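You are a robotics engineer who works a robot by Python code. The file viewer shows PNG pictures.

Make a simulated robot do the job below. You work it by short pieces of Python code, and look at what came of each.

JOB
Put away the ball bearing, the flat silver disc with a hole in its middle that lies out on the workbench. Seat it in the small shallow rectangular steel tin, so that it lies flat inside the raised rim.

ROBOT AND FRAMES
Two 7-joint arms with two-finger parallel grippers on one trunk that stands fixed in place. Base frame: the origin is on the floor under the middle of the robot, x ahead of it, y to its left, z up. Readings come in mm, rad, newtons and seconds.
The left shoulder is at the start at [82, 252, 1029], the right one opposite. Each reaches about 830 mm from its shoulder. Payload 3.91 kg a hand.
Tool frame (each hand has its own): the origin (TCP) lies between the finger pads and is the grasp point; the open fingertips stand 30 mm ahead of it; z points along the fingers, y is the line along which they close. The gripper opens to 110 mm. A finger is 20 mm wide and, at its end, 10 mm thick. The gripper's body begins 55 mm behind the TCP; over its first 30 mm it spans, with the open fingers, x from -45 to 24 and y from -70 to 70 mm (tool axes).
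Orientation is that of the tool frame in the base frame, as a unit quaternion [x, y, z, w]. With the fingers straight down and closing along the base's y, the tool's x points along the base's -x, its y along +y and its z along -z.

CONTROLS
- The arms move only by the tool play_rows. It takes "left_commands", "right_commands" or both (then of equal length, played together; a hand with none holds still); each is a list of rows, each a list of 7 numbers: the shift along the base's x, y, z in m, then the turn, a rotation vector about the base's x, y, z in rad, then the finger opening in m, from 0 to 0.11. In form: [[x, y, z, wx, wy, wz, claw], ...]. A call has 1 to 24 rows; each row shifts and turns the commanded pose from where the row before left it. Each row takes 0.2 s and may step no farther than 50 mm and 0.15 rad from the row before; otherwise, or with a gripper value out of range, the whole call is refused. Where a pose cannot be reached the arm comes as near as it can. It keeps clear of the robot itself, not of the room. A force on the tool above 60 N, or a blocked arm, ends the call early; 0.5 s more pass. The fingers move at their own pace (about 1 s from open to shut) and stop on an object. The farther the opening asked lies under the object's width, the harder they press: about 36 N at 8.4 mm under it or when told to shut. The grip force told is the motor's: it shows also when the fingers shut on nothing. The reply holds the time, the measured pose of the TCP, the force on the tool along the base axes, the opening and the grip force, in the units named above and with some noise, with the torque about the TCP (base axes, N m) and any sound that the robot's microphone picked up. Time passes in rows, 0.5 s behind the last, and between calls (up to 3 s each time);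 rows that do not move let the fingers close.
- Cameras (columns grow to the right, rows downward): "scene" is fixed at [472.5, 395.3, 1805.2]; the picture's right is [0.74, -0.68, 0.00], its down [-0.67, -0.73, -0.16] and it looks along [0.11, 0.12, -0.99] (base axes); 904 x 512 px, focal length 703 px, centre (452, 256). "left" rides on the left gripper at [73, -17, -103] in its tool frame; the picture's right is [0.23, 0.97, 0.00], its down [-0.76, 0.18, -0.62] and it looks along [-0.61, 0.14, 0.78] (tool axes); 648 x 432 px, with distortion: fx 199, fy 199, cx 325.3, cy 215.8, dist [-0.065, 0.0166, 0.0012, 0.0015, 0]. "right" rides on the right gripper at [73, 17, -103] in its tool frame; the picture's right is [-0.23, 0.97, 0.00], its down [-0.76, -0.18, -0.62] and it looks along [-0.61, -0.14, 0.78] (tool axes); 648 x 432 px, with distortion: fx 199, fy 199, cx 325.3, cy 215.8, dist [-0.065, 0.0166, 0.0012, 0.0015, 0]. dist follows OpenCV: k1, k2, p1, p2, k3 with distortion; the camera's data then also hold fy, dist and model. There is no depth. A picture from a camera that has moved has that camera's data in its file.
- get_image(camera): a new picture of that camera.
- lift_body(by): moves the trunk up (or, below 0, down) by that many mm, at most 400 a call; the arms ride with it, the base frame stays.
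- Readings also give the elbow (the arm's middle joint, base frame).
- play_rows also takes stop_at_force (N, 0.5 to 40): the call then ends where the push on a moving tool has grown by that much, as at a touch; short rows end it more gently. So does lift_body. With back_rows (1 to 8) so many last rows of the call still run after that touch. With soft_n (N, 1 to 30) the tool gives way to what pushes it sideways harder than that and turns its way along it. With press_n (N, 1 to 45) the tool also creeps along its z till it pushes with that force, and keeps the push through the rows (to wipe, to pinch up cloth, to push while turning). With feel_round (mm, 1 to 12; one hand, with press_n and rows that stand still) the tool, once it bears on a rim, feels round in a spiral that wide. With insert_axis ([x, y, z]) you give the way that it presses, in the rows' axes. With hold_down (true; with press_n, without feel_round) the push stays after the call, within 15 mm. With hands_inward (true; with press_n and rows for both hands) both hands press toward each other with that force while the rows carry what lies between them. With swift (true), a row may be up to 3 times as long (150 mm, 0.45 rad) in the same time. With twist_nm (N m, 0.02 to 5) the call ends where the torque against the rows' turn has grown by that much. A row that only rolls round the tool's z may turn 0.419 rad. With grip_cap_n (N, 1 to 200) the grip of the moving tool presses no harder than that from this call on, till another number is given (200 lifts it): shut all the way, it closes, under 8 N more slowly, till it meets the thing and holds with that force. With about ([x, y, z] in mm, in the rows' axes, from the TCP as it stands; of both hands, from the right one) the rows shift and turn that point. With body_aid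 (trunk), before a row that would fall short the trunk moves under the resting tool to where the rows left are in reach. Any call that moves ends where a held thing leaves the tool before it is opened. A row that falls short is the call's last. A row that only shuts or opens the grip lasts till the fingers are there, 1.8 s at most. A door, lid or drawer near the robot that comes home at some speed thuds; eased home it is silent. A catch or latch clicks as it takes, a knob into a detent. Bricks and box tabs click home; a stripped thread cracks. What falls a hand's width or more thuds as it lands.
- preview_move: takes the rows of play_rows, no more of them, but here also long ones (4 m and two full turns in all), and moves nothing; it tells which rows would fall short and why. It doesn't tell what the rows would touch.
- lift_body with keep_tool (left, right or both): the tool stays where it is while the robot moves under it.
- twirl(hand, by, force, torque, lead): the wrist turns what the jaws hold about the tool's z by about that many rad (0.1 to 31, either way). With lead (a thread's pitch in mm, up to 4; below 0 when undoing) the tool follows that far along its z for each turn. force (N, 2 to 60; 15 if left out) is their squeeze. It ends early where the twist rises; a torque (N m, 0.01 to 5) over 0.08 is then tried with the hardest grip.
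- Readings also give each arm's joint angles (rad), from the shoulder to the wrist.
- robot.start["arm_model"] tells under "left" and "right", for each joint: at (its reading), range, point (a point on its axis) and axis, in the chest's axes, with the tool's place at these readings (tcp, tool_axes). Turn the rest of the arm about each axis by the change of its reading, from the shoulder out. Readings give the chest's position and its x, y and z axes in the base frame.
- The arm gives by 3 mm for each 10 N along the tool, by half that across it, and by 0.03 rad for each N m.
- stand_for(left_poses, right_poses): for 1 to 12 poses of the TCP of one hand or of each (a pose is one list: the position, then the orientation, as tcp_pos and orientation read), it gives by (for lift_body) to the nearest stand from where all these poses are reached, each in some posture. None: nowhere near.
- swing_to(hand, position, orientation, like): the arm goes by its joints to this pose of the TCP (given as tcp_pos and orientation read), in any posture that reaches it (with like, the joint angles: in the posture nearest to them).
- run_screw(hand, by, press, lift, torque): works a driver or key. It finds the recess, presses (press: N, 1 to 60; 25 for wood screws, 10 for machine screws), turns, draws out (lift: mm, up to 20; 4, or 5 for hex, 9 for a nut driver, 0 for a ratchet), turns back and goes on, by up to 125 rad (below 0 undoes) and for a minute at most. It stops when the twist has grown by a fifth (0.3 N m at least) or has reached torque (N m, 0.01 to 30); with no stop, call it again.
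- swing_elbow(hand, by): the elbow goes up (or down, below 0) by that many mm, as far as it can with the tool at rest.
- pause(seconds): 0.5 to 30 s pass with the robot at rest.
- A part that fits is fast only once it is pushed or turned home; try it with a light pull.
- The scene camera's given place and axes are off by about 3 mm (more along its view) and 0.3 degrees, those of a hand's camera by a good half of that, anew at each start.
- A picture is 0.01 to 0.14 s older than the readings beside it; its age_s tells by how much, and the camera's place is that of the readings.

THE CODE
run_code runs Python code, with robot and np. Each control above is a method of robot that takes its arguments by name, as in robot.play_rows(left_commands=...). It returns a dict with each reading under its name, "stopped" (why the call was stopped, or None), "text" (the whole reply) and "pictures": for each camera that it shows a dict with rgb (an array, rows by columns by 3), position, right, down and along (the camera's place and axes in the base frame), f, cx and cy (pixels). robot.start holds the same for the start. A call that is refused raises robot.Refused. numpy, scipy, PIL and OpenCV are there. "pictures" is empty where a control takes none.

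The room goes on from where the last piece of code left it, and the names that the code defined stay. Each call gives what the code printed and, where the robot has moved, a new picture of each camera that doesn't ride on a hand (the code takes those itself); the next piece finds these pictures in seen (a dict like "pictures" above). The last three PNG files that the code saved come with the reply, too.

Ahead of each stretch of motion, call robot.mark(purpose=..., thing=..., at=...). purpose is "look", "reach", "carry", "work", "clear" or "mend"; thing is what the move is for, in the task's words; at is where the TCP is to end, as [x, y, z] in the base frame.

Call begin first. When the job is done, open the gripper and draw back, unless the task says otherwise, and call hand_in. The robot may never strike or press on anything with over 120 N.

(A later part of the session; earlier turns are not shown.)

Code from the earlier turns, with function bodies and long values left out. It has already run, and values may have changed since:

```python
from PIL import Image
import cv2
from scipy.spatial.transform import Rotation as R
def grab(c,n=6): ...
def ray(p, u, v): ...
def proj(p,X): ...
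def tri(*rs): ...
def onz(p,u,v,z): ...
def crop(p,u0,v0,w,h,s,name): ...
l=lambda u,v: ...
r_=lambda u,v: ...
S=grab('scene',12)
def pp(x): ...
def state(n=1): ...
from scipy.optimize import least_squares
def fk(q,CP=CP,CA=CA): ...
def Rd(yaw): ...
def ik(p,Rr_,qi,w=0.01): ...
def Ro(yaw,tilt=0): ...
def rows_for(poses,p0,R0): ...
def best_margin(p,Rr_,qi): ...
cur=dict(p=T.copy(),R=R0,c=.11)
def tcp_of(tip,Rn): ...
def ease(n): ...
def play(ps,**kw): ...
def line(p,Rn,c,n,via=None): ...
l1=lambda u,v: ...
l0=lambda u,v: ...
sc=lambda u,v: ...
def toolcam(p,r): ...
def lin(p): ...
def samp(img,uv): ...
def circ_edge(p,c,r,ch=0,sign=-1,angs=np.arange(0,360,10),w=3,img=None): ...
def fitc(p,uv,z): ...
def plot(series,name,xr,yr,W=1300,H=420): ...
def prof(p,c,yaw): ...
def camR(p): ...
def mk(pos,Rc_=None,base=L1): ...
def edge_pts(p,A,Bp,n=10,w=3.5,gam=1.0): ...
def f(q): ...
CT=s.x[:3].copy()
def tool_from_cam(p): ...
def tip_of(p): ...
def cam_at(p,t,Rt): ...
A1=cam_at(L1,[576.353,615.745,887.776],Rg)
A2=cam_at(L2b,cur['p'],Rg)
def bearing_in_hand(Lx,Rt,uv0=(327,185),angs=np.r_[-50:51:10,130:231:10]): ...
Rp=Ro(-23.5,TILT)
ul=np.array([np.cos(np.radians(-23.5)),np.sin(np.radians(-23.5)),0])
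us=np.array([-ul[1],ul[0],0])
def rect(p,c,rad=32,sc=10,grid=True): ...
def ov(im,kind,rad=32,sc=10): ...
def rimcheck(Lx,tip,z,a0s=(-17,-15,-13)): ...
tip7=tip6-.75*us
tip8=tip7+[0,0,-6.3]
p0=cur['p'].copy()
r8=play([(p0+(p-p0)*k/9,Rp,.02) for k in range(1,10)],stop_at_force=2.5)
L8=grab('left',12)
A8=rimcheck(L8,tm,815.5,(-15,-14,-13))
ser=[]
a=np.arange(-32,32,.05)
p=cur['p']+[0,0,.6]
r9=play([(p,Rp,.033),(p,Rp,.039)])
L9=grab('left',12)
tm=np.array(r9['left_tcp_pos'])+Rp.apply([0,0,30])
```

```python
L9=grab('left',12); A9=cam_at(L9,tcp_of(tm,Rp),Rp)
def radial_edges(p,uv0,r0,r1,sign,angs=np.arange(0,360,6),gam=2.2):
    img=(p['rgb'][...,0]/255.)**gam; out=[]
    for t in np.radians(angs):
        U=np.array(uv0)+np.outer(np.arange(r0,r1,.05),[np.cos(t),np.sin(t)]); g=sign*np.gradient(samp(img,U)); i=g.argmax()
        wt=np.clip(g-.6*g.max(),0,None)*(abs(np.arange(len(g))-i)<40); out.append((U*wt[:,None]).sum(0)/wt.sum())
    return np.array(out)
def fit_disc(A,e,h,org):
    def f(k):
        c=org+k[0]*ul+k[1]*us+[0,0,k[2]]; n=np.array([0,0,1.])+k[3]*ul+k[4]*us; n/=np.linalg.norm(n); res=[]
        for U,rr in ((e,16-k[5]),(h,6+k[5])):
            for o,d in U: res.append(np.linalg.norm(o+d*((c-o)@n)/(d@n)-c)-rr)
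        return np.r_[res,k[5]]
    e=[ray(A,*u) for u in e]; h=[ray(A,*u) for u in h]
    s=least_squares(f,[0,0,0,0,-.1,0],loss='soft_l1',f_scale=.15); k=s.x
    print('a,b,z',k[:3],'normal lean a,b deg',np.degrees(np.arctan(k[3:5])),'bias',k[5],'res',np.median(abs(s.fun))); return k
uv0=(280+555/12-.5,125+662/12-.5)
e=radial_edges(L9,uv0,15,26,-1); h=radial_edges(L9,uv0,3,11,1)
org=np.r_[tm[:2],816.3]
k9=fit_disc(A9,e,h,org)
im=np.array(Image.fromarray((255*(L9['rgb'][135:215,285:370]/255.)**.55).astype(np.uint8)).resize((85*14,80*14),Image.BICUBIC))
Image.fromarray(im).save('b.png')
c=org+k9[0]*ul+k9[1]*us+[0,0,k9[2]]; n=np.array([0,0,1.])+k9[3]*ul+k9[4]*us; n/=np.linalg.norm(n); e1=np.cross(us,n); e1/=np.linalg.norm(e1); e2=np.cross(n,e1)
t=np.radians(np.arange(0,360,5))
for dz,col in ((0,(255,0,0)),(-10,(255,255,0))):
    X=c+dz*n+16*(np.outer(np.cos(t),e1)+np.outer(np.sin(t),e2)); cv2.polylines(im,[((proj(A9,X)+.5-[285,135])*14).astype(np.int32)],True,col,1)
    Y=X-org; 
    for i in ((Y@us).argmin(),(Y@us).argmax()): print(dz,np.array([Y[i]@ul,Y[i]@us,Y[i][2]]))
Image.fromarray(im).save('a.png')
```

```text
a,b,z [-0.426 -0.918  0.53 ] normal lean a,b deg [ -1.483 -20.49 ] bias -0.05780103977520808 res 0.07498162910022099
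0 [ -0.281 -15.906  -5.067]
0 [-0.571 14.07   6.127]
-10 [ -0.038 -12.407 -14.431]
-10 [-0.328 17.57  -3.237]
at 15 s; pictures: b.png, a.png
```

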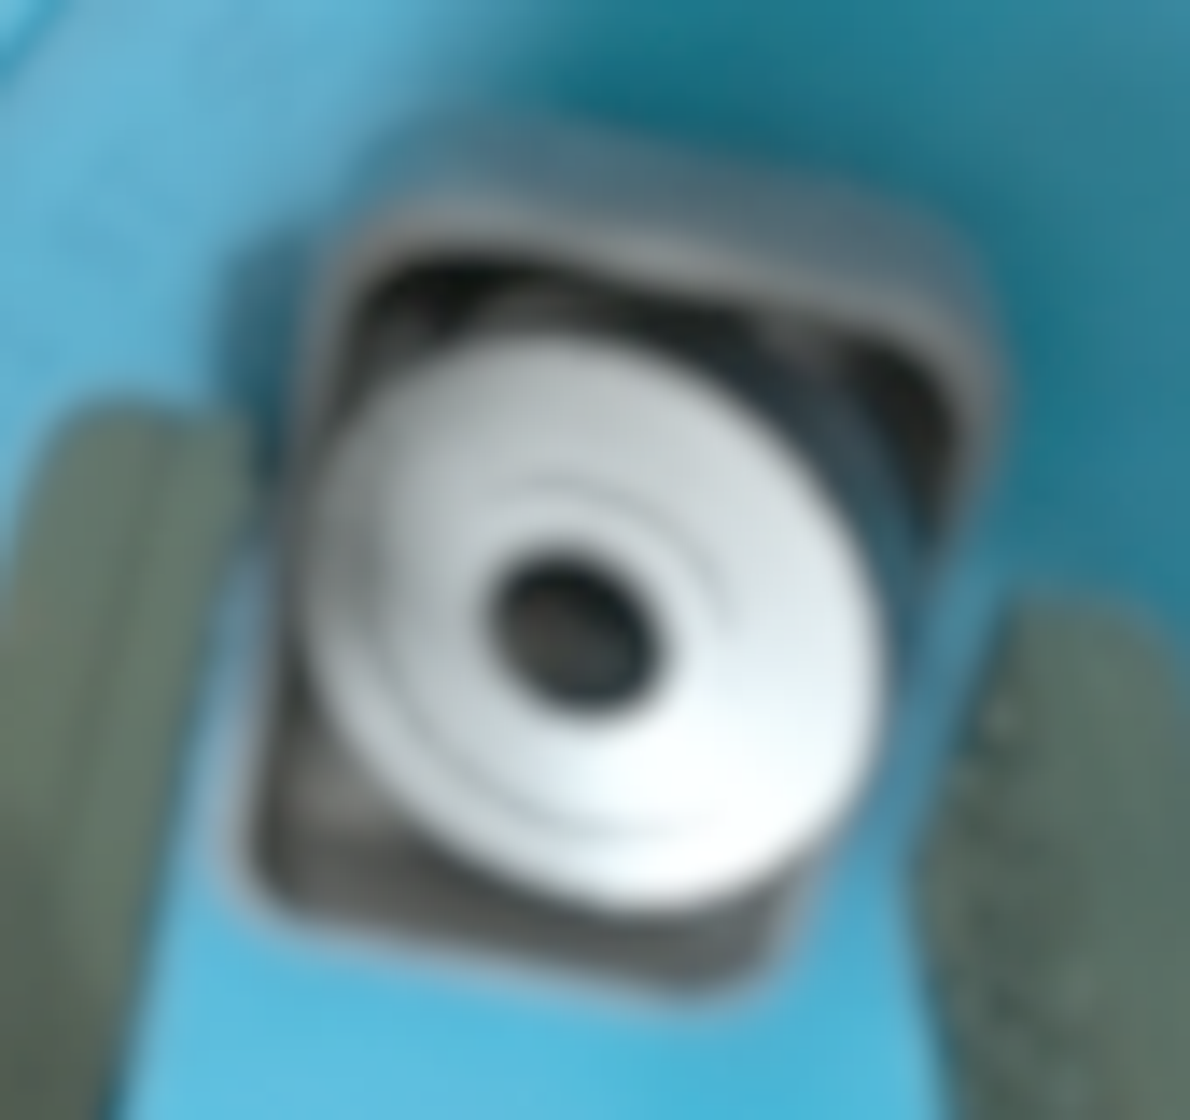

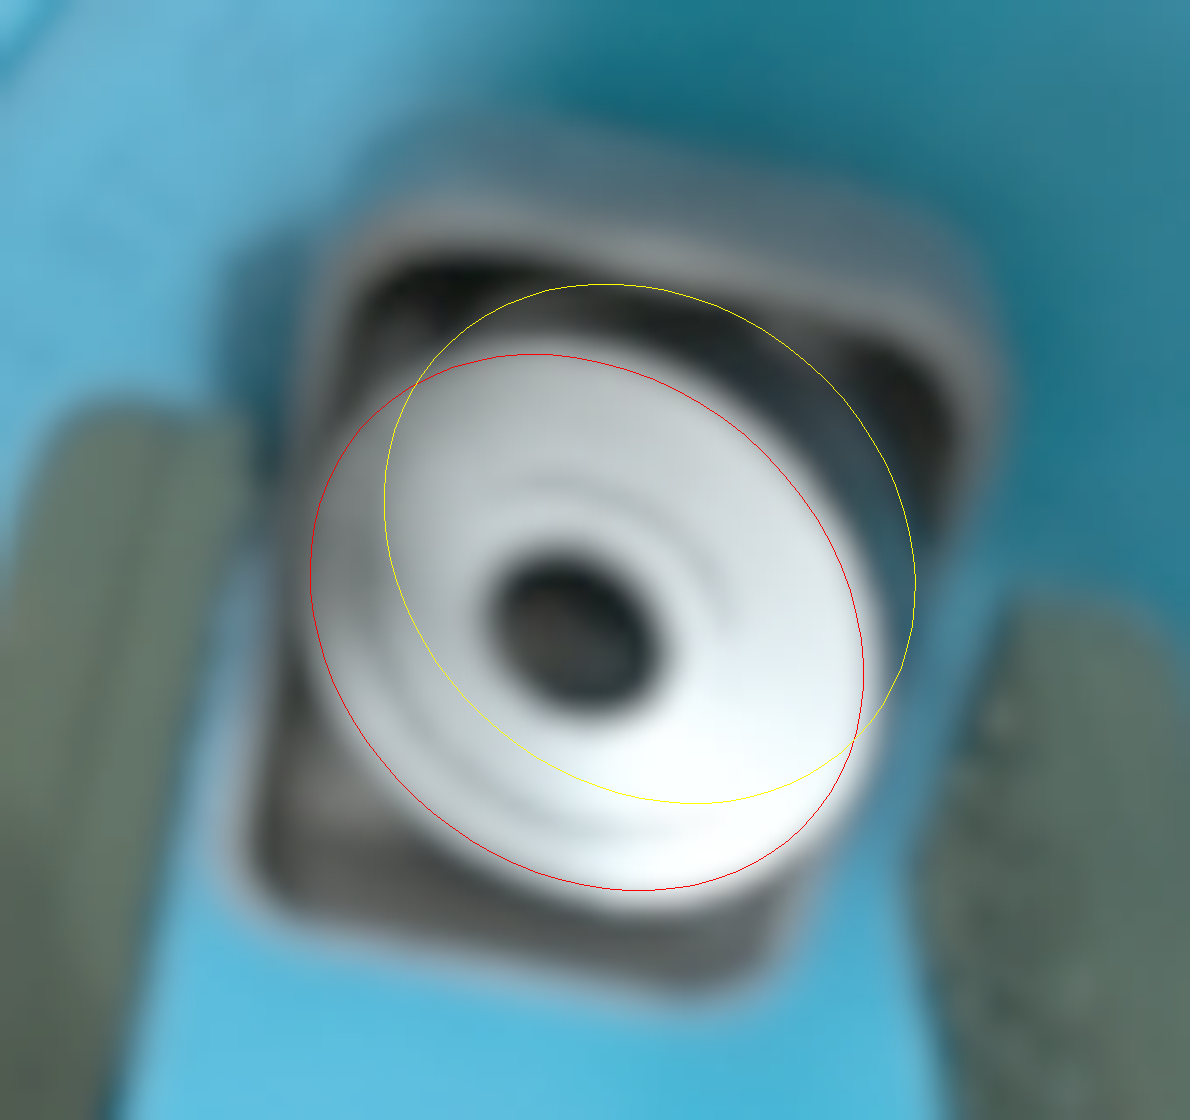

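```python
c=onz(S,402.5,206.8,810)
for gam in (1,1.5,2.2):
    img=(S['rgb'][...,0]/255.)**gam
    print('S',gam,fitc(S,circ_edge(S,c,16,img=img),810),fitc(S,circ_edge(S,c,6,sign=1,img=img),810))
def radprof(p,c,w=45):
    u0,v0=proj(p,c)[0].astype(int); uv=np.array([(u,v) for u in range(u0-w,u0+w) for v in range(v0-w,v0+w)])
    X=np.array([onz(p,u,v,c[2]) for u,v in uv])-c; rr=np.linalg.norm(X,axis=1); m=rr<20
    return rr[m],p['rgb'][uv[m,1],uv[m,0]].T
plot([radprof(S,np.array([580.55,618.35,810]),20),radprof(A2,np.array([582.05,618.1,809]),32)],'a.png',(0,20),(0,200))
# plan views on the mat plane
def plan(p,z,x0=500,x1=760,y0=410,y1=690,sc=2.4):
    xs=np.arange(x0,x1,1/sc); ys=np.arange(y0,y1,1/sc); Y,X=np.meshgrid(ys,xs)
    uv=proj(p,np.c_[X.ravel(),Y.ravel(),np.full(X.size,z)]).astype(np.float32).reshape(*X.shape,2)
    return cv2.remap(p['rgb'],uv[...,0],uv[...,1],cv2.INTER_CUBIC)
Image.fromarray(np.vstack([np.hstack([plan(S,801),plan(A1,801)]),np.hstack([plan(A2,801),plan(A9,801)])])).save('b.png')
```

```text
S 1 (array([580.75 , 618.445,  16.35 ]), np.float64(0.14472634460501646)) (array([580.545, 618.352,   5.62 ]), np.float64(0.12634209841642938))
S 1.5 (array([580.661, 618.41 ,  16.172]), np.float64(0.1428640132611866)) (array([580.543, 618.377,   5.78 ]), np.float64(0.13369768854378916))
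S 2.2 (array([580.552, 618.358,  15.963]), np.float64(0.15784103837995467)) (array([580.553, 618.41 ,   5.95 ]), np.float64(0.15436341157135397))
at 15 s; pictures: a.png, b.png
```

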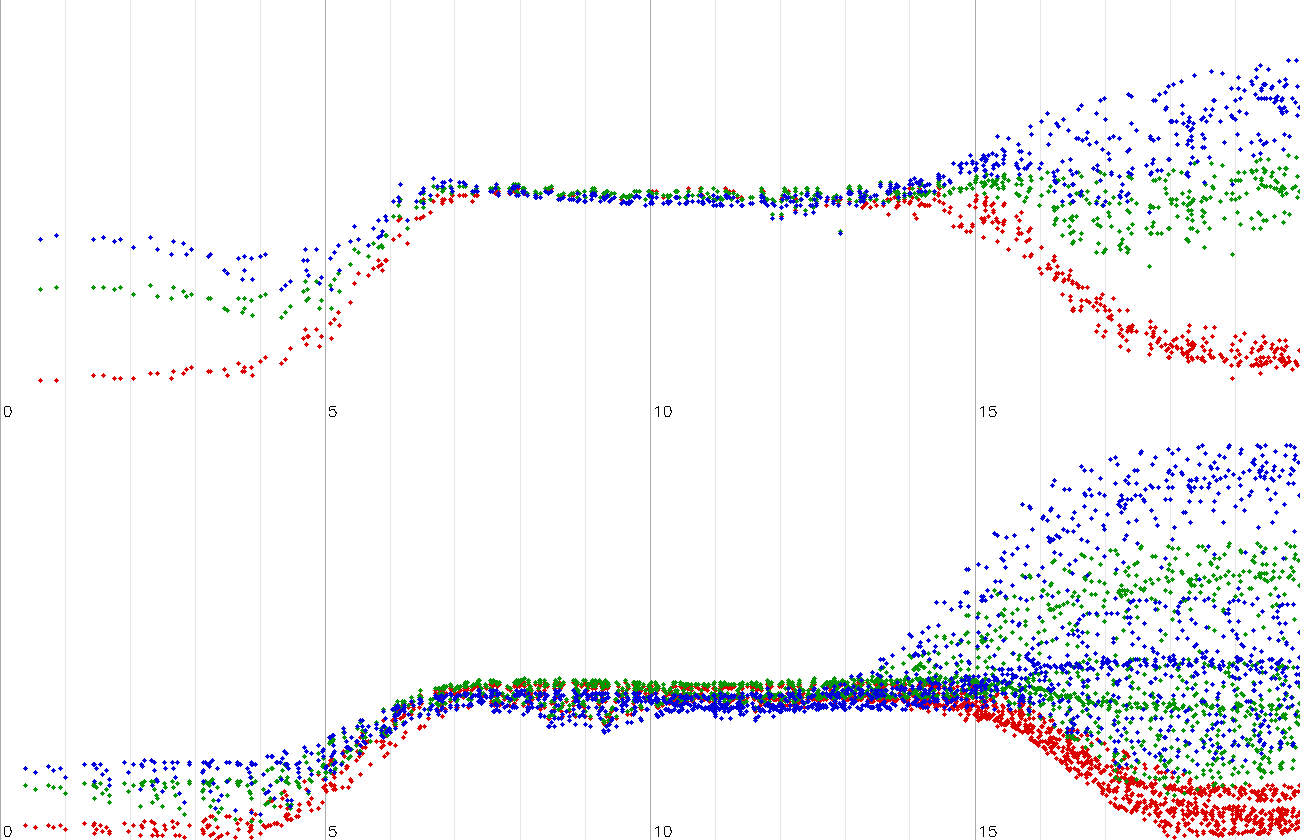

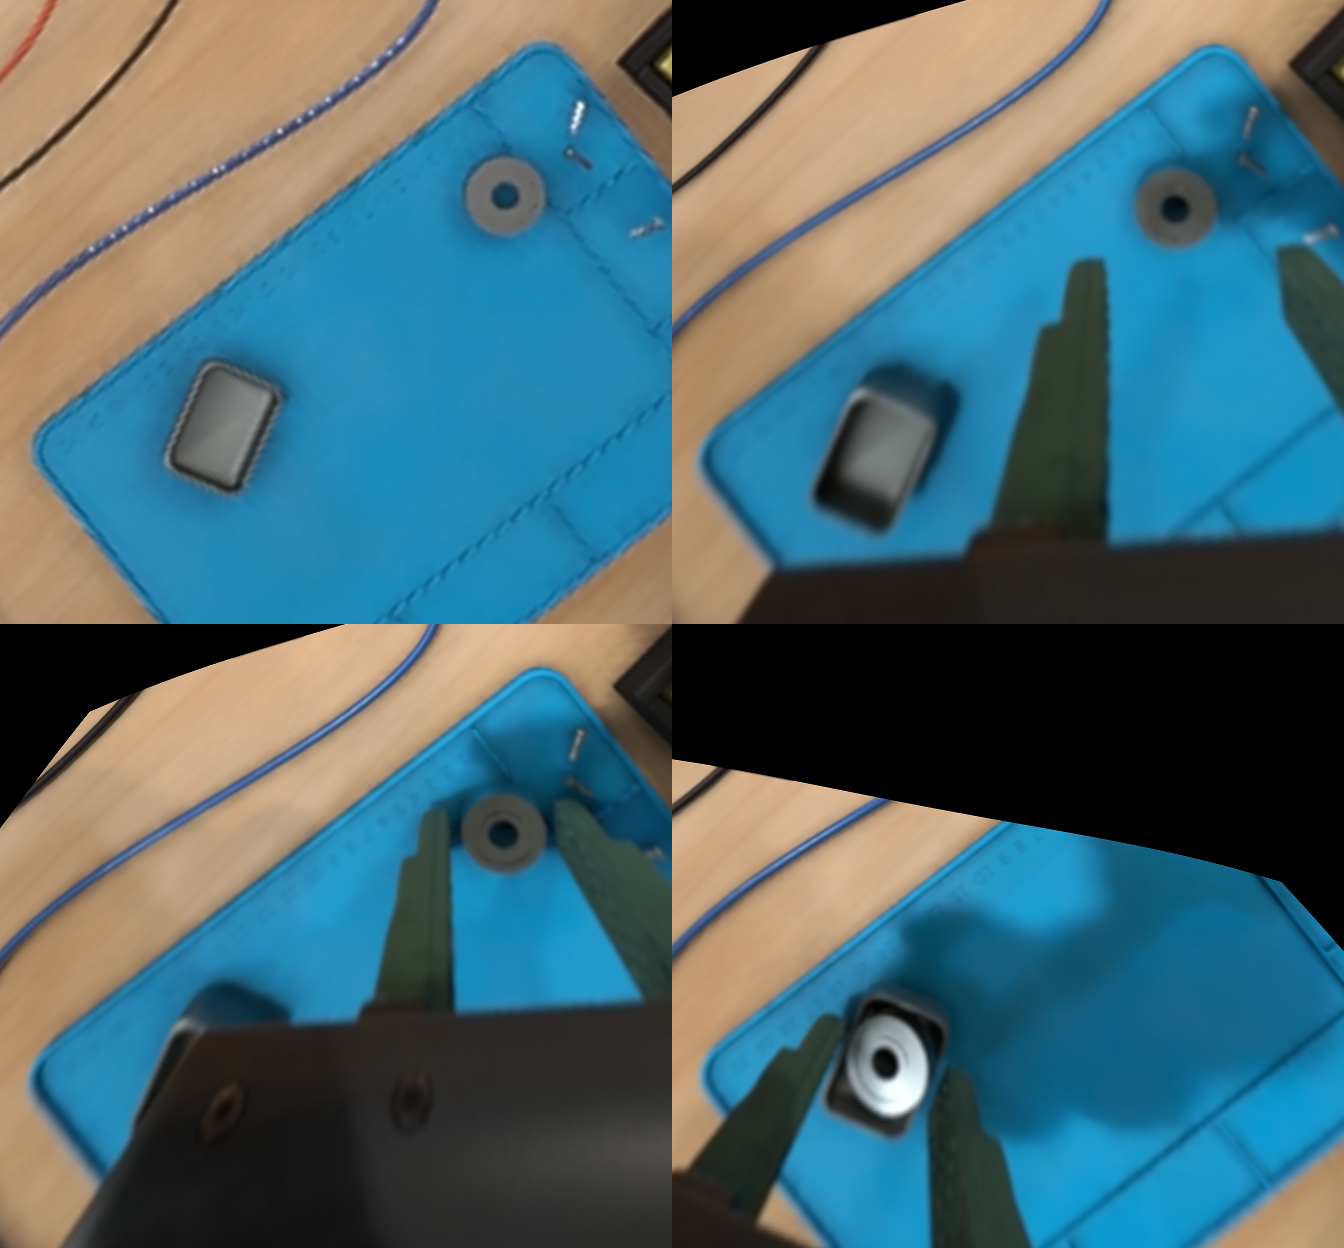

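```python
p0=cur['p'].copy(); base=p0.copy()   # tip at about z 818.4, over the tin's middle
def at(a,b,z): return np.r_[(base+a*ul+b*us)[:2],z+29.78]
robot.mark(purpose='mend',thing='ball bearing',at=[float(x) for x in at(5,4.8,824.5)])
r10=play([(at(0,.3,821.5),Rp,.039),(at(1,1,825.5),Rp,.039),(at(2.5,2.5,827),Rp,0.),(at(4,4,826.5),Rp,0.),(at(4.7,4.6,825.5),Rp,0.),(at(5,4.8,824.5),Rp,0.)])
L10=grab('left',12); crop(L10,280,125,100,90,12,'b.png')
```

```text
t: 17.0
left_tcp_pos: [677.5, 506.7, 854.5]
left_orientation: [0.203, 0.977, -0.012, 0.061]
left_ft_force: [-0.1, 0.3, -1.0]
left_torque: [0.03, 0.01, 0.04]
left_finger_gap: 10.2
left_grip_force: 0.0
left_joint angles: [-0.731, 2.515, 0.75, 0.569, 2.327, -1.302, -0.627]
left_elbow: [362.6, 431.5, 1075.0]
left joints allow a turn about the tool's z of: [2.443, -3.665]
trunk travel left (down, up): [-290.0, 225.0]
chest position: [65.9, -0.9, 1040.8]
chest axes: [[0.8276, 0.0, -0.5614], [0.0, 1.0, 0.0], [0.5614, 0.0, 0.8276]] 
stopped None
cmd [677.309 505.317 854.28 ] rot err deg [ 0.018 -0.149  0.029]
at 17 s; pictures: scene, b.png
```

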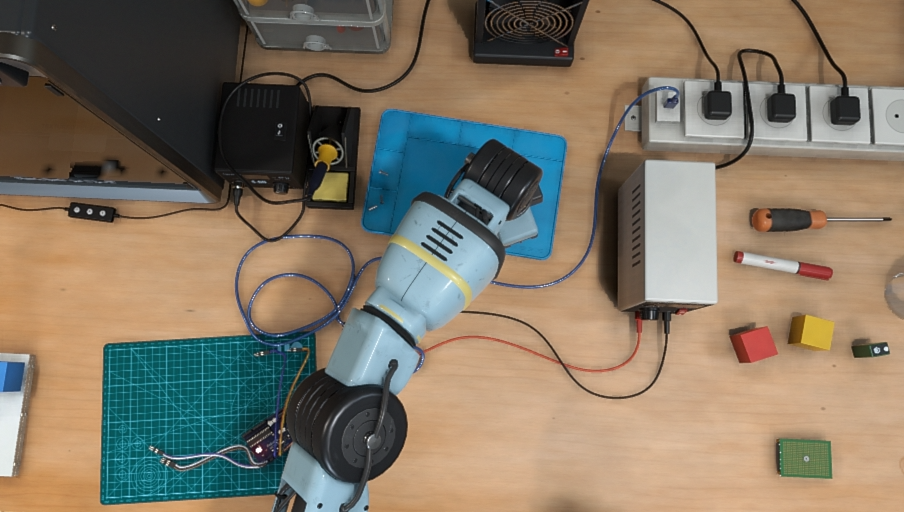

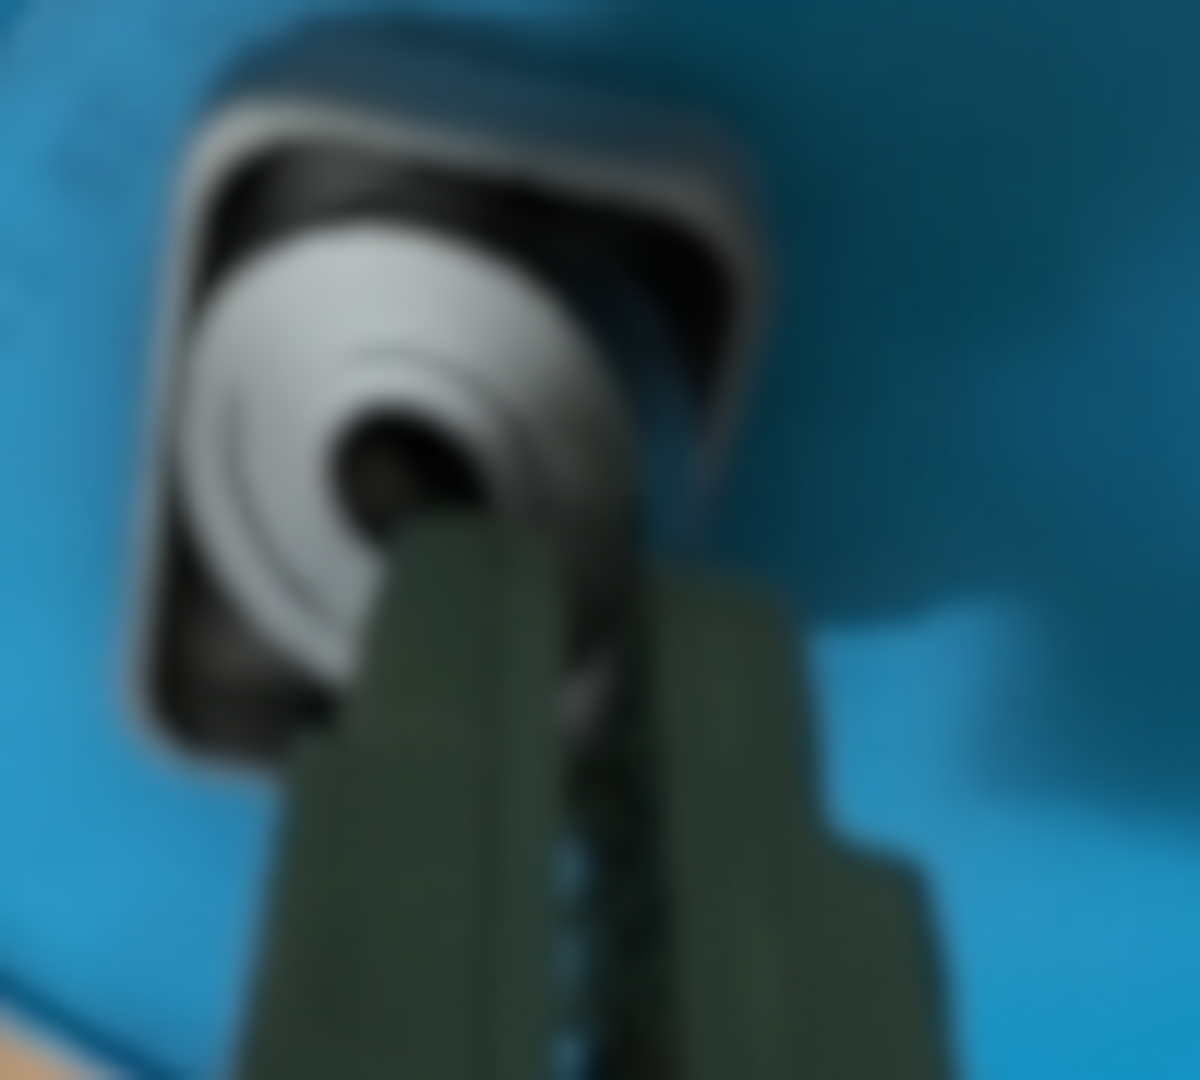

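```python
L10=grab('left',12); tip10=cur['p']+Rp.apply([0,0,30]); A10=cam_at(L10,cur['p'],Rp)
def rim2(A,ct):
    b=np.arange(-25,25,.05); a=np.arange(-32,-18,.05)
    for a0 in (-16,-14,-12,-10):
        y=np.mean([samp(A['rgb'][...,0].astype(float),proj(A,ct+(a0+da)*ul+np.outer(b,us))) for da in (-1,0,1)],0)
        m1=(b<-16)&(b>-20); m2=(b>15)&(b<20); l_,r__=b[m1][y[m1].argmax()],b[m2][y[m2].argmax()]; print(a0,'mid %.2f width %.2f'%((l_+r__)/2,r__-l_))
    print('near',[round(a[samp(A['rgb'][...,0].astype(float),proj(A,ct+b0*us+np.outer(a,ul))).argmax()],2) for b0 in (-10,10)])
ct=np.r_[(tip10-5*ul-6*us)[:2],816.3]; rim2(A10,ct)
im=ov(rect(A10,ct,sc=18),'tin',sc=18); Image.fromarray((255*(im/255.)**.7).astype(np.uint8)).save('a.png')
```

```text
-16 mid 1.95 width 36.00
-14 mid 1.95 width 36.00
-12 mid 1.95 width 36.00
-10 mid 1.95 width 36.00
near [np.float64(-18.05), np.float64(-21.75)]
at 17 s; pictures: a.png
```

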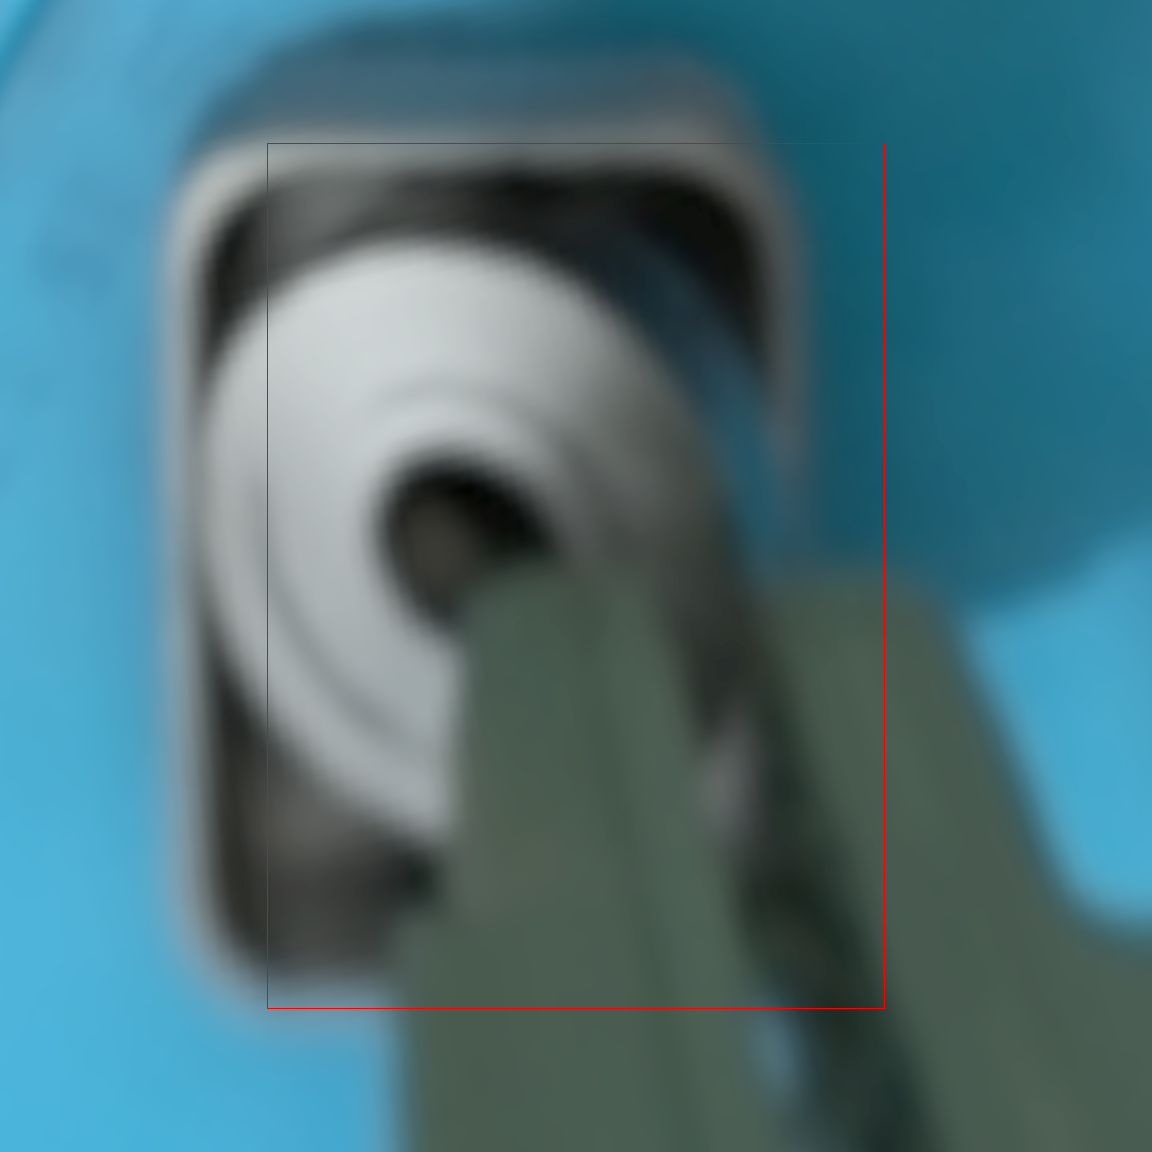

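```python
L10=grab('left',12); A10=cam_at(L10,r10['left_tcp_pos'],Rp)
crop(L10,280,125,100,90,12,'b.png')
ct=np.r_[tm[:2],816.3]
Image.fromarray(np.vstack([np.hstack([rect(A9,np.r_[tm[:2],802],rad=80,sc=4),rect(A10,np.r_[tm[:2],802],rad=80,sc=4)]),np.hstack([ov(rect(A9,ct),'tin'),ov(rect(A10,ct),'tin')])])).save('a.png')
C=mk(CT); print((proj(C,[[9.25,y,30] for y in (-10,-5,0,5,10)])+.5-[280,125])*12)
```

```text
[[441.797 519.074]
 [522.911 536.445]
 [603.305 553.75 ]
 [682.952 570.982]
 [761.829 588.134]]
at 17 s; pictures: b.png, a.png
```

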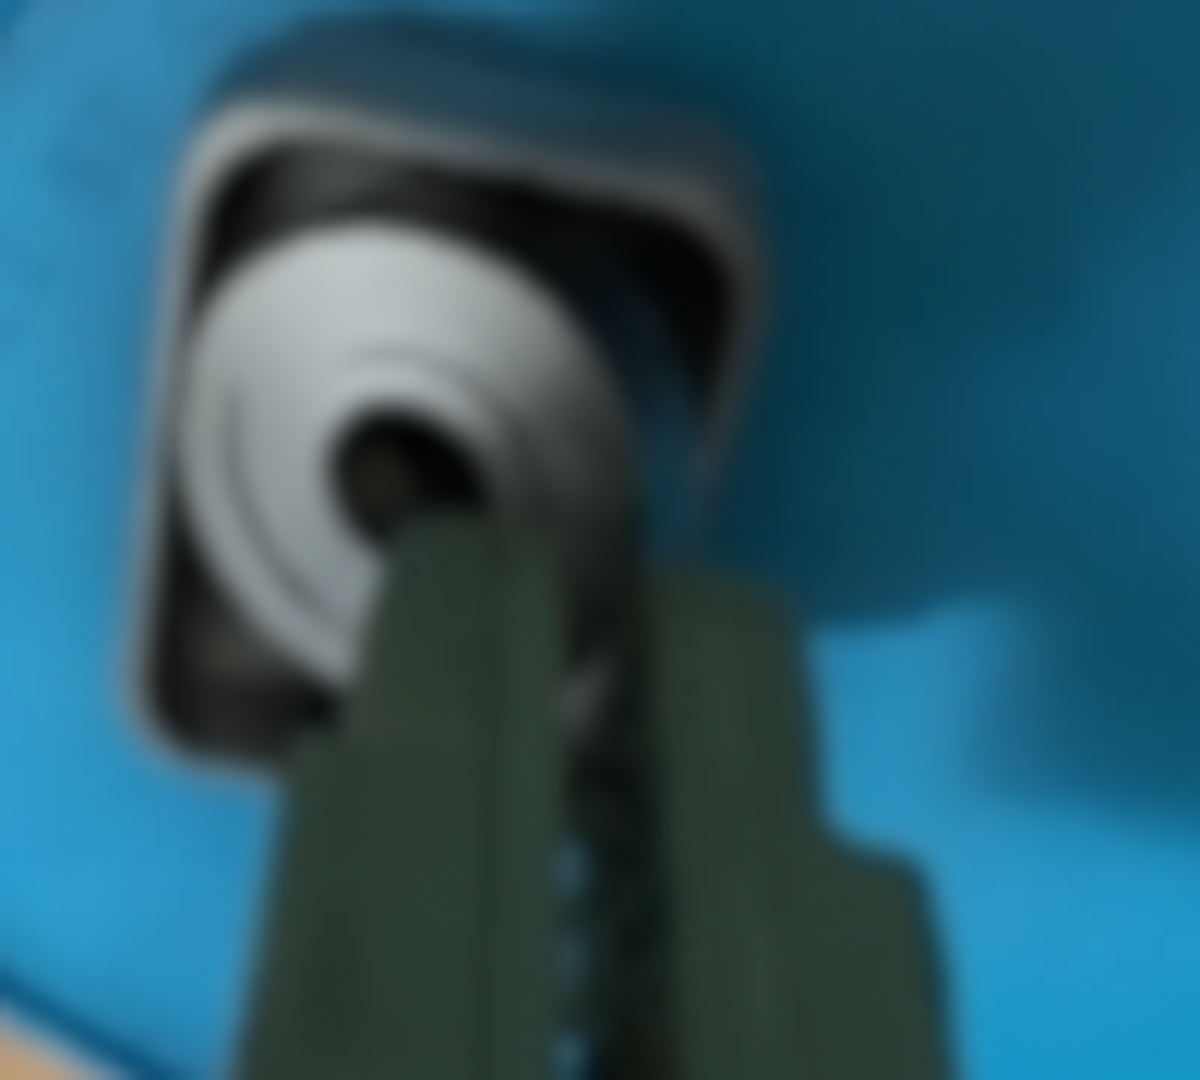

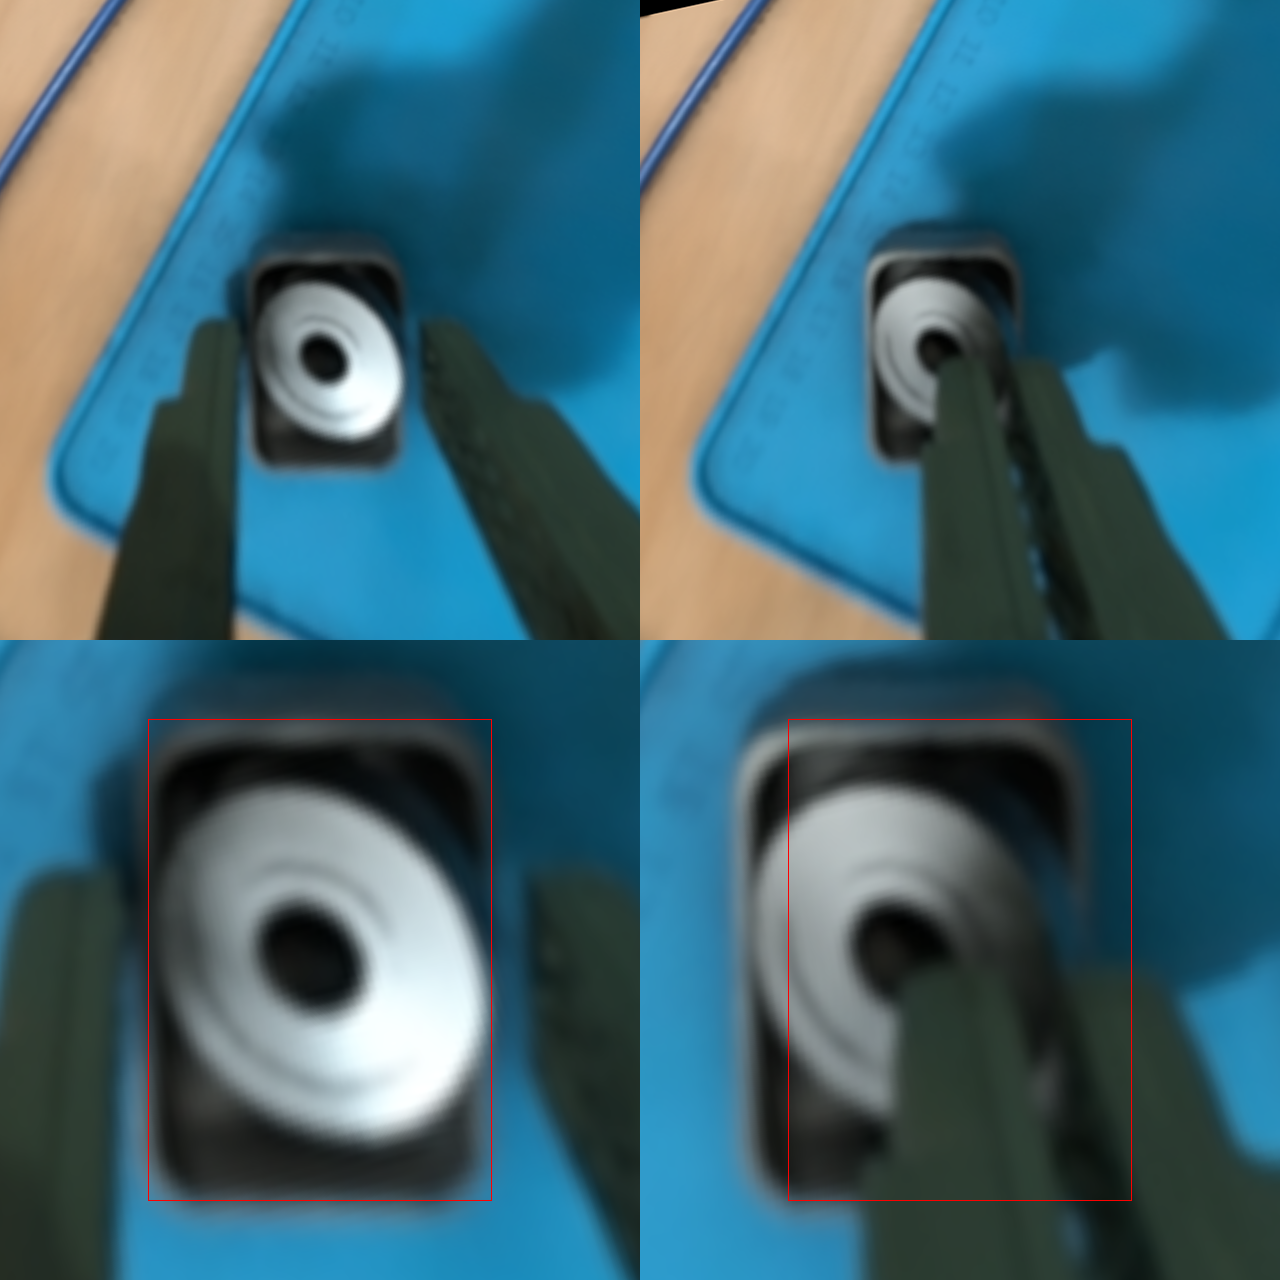

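```python
robot.mark(purpose='mend',thing='ball bearing',at=[float(x) for x in at(5,-2,828)])
r11=play([(at(5,4.8,827),Rp,0.),(at(5,3.8,828.8),Rp,0.),(at(5,1.2,829),Rp,0.),(at(5,-1.2,828.5),Rp,0.),(at(5,-2,828),Rp,0.)])
def look(r,name=''):
    Lx=grab('left',12); t=np.array(r['left_tcp_pos']); A=cam_at(Lx,t,Rp); tip=t+Rp.apply([0,0,30]); ct=np.r_[tip[:2],816.3]
    im=(255*(rect(A,ct,rad=36,sc=15)/255.)**.75).astype(np.uint8)
    for k in range(-35,36,5):
        x=(36+k)*15; cv2.line(im,(x,0),(x,14),(255,255,0),1); cv2.putText(im,str(k),(x-10,28),0,.45,(255,255,0)); cv2.line(im,(0,x),(14,x),(255,255,0),1); cv2.putText(im,str(k),(16,x+4),0,.45,(255,255,0))
    Image.fromarray(im).save('a.png'); print('tip',tip); return Lx,A,tip
L11,A11,tip11=look(r11)
```

```text
t: 18.6
left_tcp_pos: [675.8, 497.7, 859.1]
left_orientation: [0.203, 0.977, -0.012, 0.061]
left_ft_force: [0.6, 0.8, -0.9]
left_torque: [-0.02, -0.05, -0.01]
left_finger_gap: 0.0
left_grip_force: 21.6
left_joint angles: [-0.7, 2.482, 0.798, 0.654, 2.253, -1.295, -0.569]
left_elbow: [354.7, 436.3, 1077.5]
left joints allow a turn about the tool's z of: [2.443, -3.665]
trunk travel left (down, up): [-290.0, 225.0]
chest position: [66.2, 0.8, 1038.2]
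chest axes: [[0.8265, 0.0, -0.5629], [0.0, 1.0, -0.0001], [0.5629, 0.0001, 0.8265]] 
stopped None
cmd [674.598 499.081 857.78 ] rot err deg [ 0.018 -0.149  0.029]
tip [679.153 496.242 829.324]
at 19 s; pictures: scene, a.png
```

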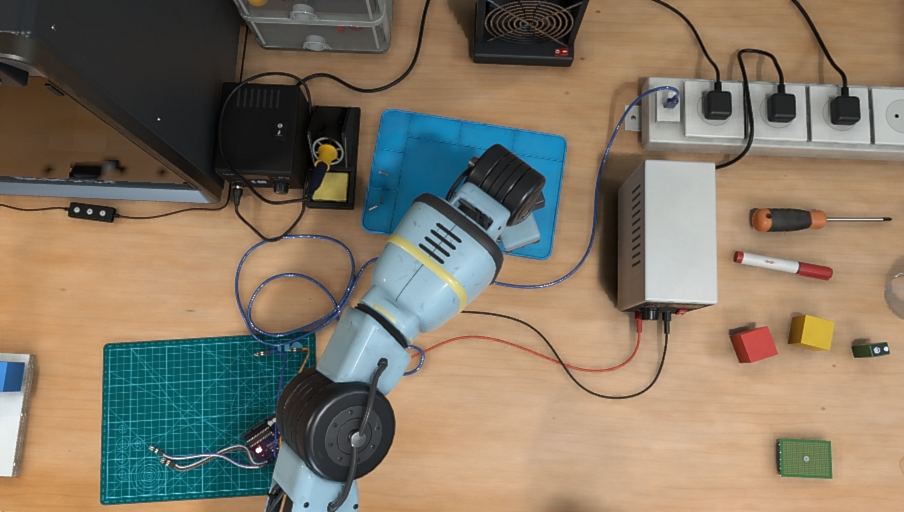

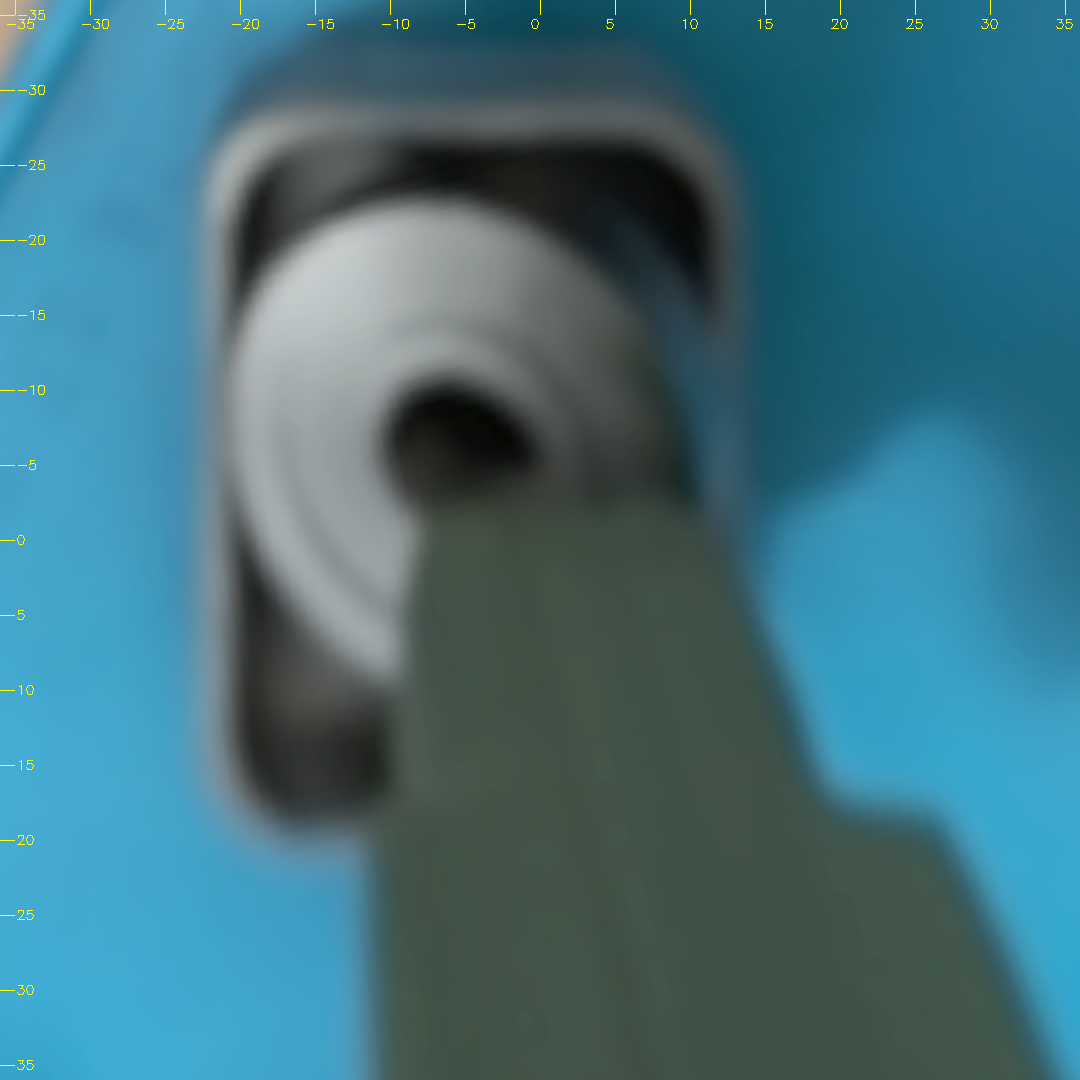

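```python
robot.mark(purpose='mend',thing='ball bearing',at=[float(x) for x in at(5,-4,812)])
zs=[826.5]+list(np.arange(825,811.5,-1.))
r12=play([(at(5,max(-4,-2.3-(826.5-z)*.25),z),Rp,0.) for z in zs],stop_at_force=12)
L12,A12,tip12=look(r12)
```

```text
t: 21.0
left_tcp_pos: [673.6, 498.5, 854.6]
left_orientation: [0.201, 0.978, -0.012, 0.062]
left_ft_force: [-0.5, 0.8, 3.5]
left_torque: [0.01, 0.0, 0.01]
left_finger_gap: 0.0
left_grip_force: 21.5
left_joint angles: [-0.7, 2.477, 0.798, 0.665, 2.248, -1.286, -0.56]
left_elbow: [353.0, 442.7, 1082.3]
left joints allow a turn about the tool's z of: [2.443, -3.665]
trunk travel left (down, up): [-288.0, 227.0]
chest position: [66.0, 0.5, 1038.2]
chest axes: [[0.8267, 0.0001, -0.5627], [0.0, 1.0, 0.0002], [0.5627, -0.0001, 0.8267]]
stopped in row 9 (left hand): the force on the tool changed by as much as was asked; the commanded pose now lies on the row's line, as far along as the tool got 
stopped stopped in row 9 (left hand): the force on the tool changed by as much as was asked; the commanded pose now lies on the row's line, as far along as the tool got
cmd [673.8   497.247 841.78 ] rot err deg [-0.018 -0.251  0.277]
tip [676.953 497.042 824.824]
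at 21 s; pictures: scene, a.png
```

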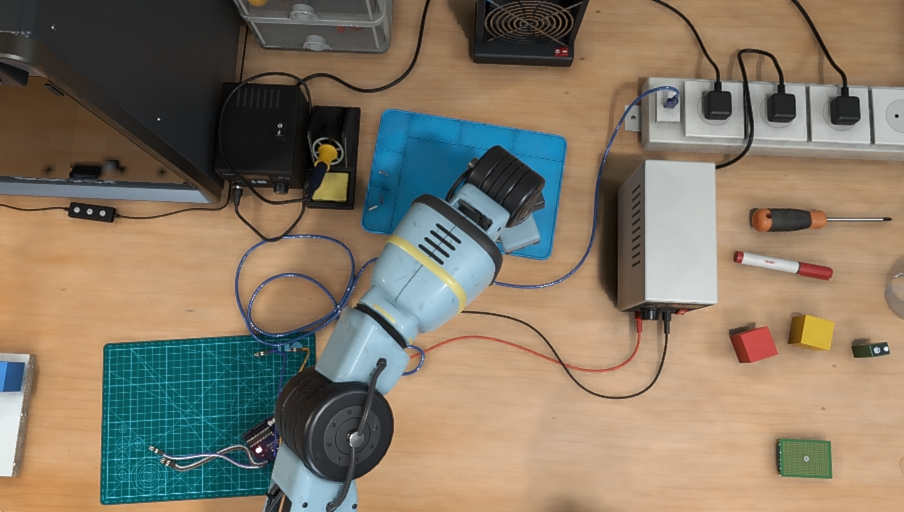

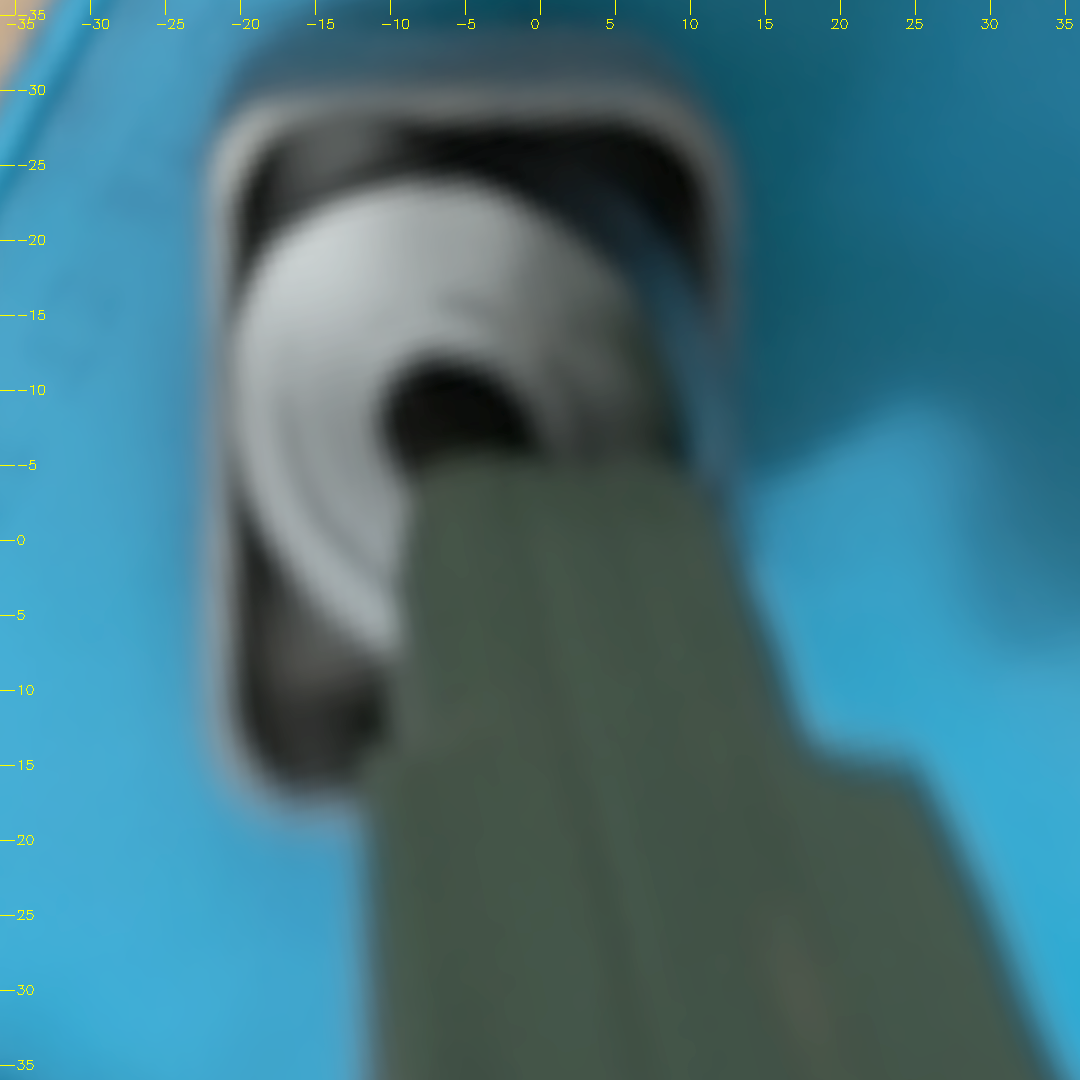

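```python
cur['p']=at(5,-4,824.3)
def Rl(yaw,tilt,la=0):  # extra lean: fingers pointing toward +a
    return R.from_rotvec(-us*np.radians(la))*Ro(yaw,tilt)
cb=tip12-9*ul-5*us; print(cb)
qi=np.array([-.7,2.47,.8,.66,2.25,-1.28,1.0])
for t,la in ((0,0),(4,0),(7,0),(10,0),(0,2),(4,1),(4,2),(7,1),(7,2)):
    Rn=Rl(66.5,t,la); tipx=np.r_[(cb+4*us)[:2],818]
    z,e=best_margin(tcp_of(tipx,Rn),Rn,qi)
    ps=[(cur['p']+[0,0,10],Rp,0),(tcp_of(tipx+[0,0,16],Rn),Rn,.04),(tcp_of(tipx,Rn),Rn,.04)]
    print(t,la,z.round(2),round(e,4),robot.preview_move(left_commands=rows_for(ps,cur['p'],cur['R']))['text'][:130])
# bearing's pose now
uv0=proj(A11,np.r_[tip11[:2],816.3]-5.6*ul-5.2*us)[0]
e=radial_edges(L11,uv0,14,25,-1,angs=np.r_[118:165:4,215:330:4]); h=radial_edges(L11,uv0,3,11,1,angs=np.r_[140:340:6])
k11=fit_disc(A11,e,h,np.r_[tip11[:2],816.3])
b=np.arange(-30,20,.05); ser=[]
for a0 in (-20,-9,-7,8):
    ser.append((b,[np.mean([samp(A11['rgb'][...,k].astype(float),proj(A11,np.r_[tip11[:2],816.3]+(a0+da)*ul+np.outer(b,us))) for da in (-1,0,1)],0) for k in range(3)]))
plot(ser,'a.png',(-30,20),(0,200),H=280)
```

```text
[666.706 496.046 824.824]
0 0 [-0.96  2.52  1.57  0.47  1.57 -1.59  1.    0.05] 0.0 every row is in reach
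4 0 [-0.96  2.44  1.57  0.65  1.51 -1.55  1.12  0.12] 0.0 every row is in reach
7 0 [-0.96  2.41  1.57  0.75  1.46 -1.54  1.18  0.16] 0.0 every row is in reach
10 0 [-0.97  2.38  1.57  0.84  1.41 -1.52  1.24  0.18] 0.0 every row is in reach
0 2 [-0.96  2.46  1.57  0.57  1.59 -1.56  1.05  0.11] 0.0 every row is in reach
4 1 [-0.96  2.42  1.57  0.69  1.51 -1.54  1.13  0.14] 0.0 every row is in reach
4 2 [-0.96  2.4   1.57  0.72  1.52 -1.52  1.14  0.16] 0.0 every row is in reach
7 1 [-0.96  2.39  1.57  0.78  1.46 -1.52  1.2   0.17] 0.0 every row is in reach
7 2 [-0.96  2.37  1.56  0.81  1.48 -1.5   1.21  0.19] 0.0 every row is in reach
a,b,z [-6.622 -5.562  2.239] normal lean a,b deg [ -1.354 -21.346] bias -0.059025310335555865 res 0.03940310955394555
at 21 s; pictures: scene, a.png
```

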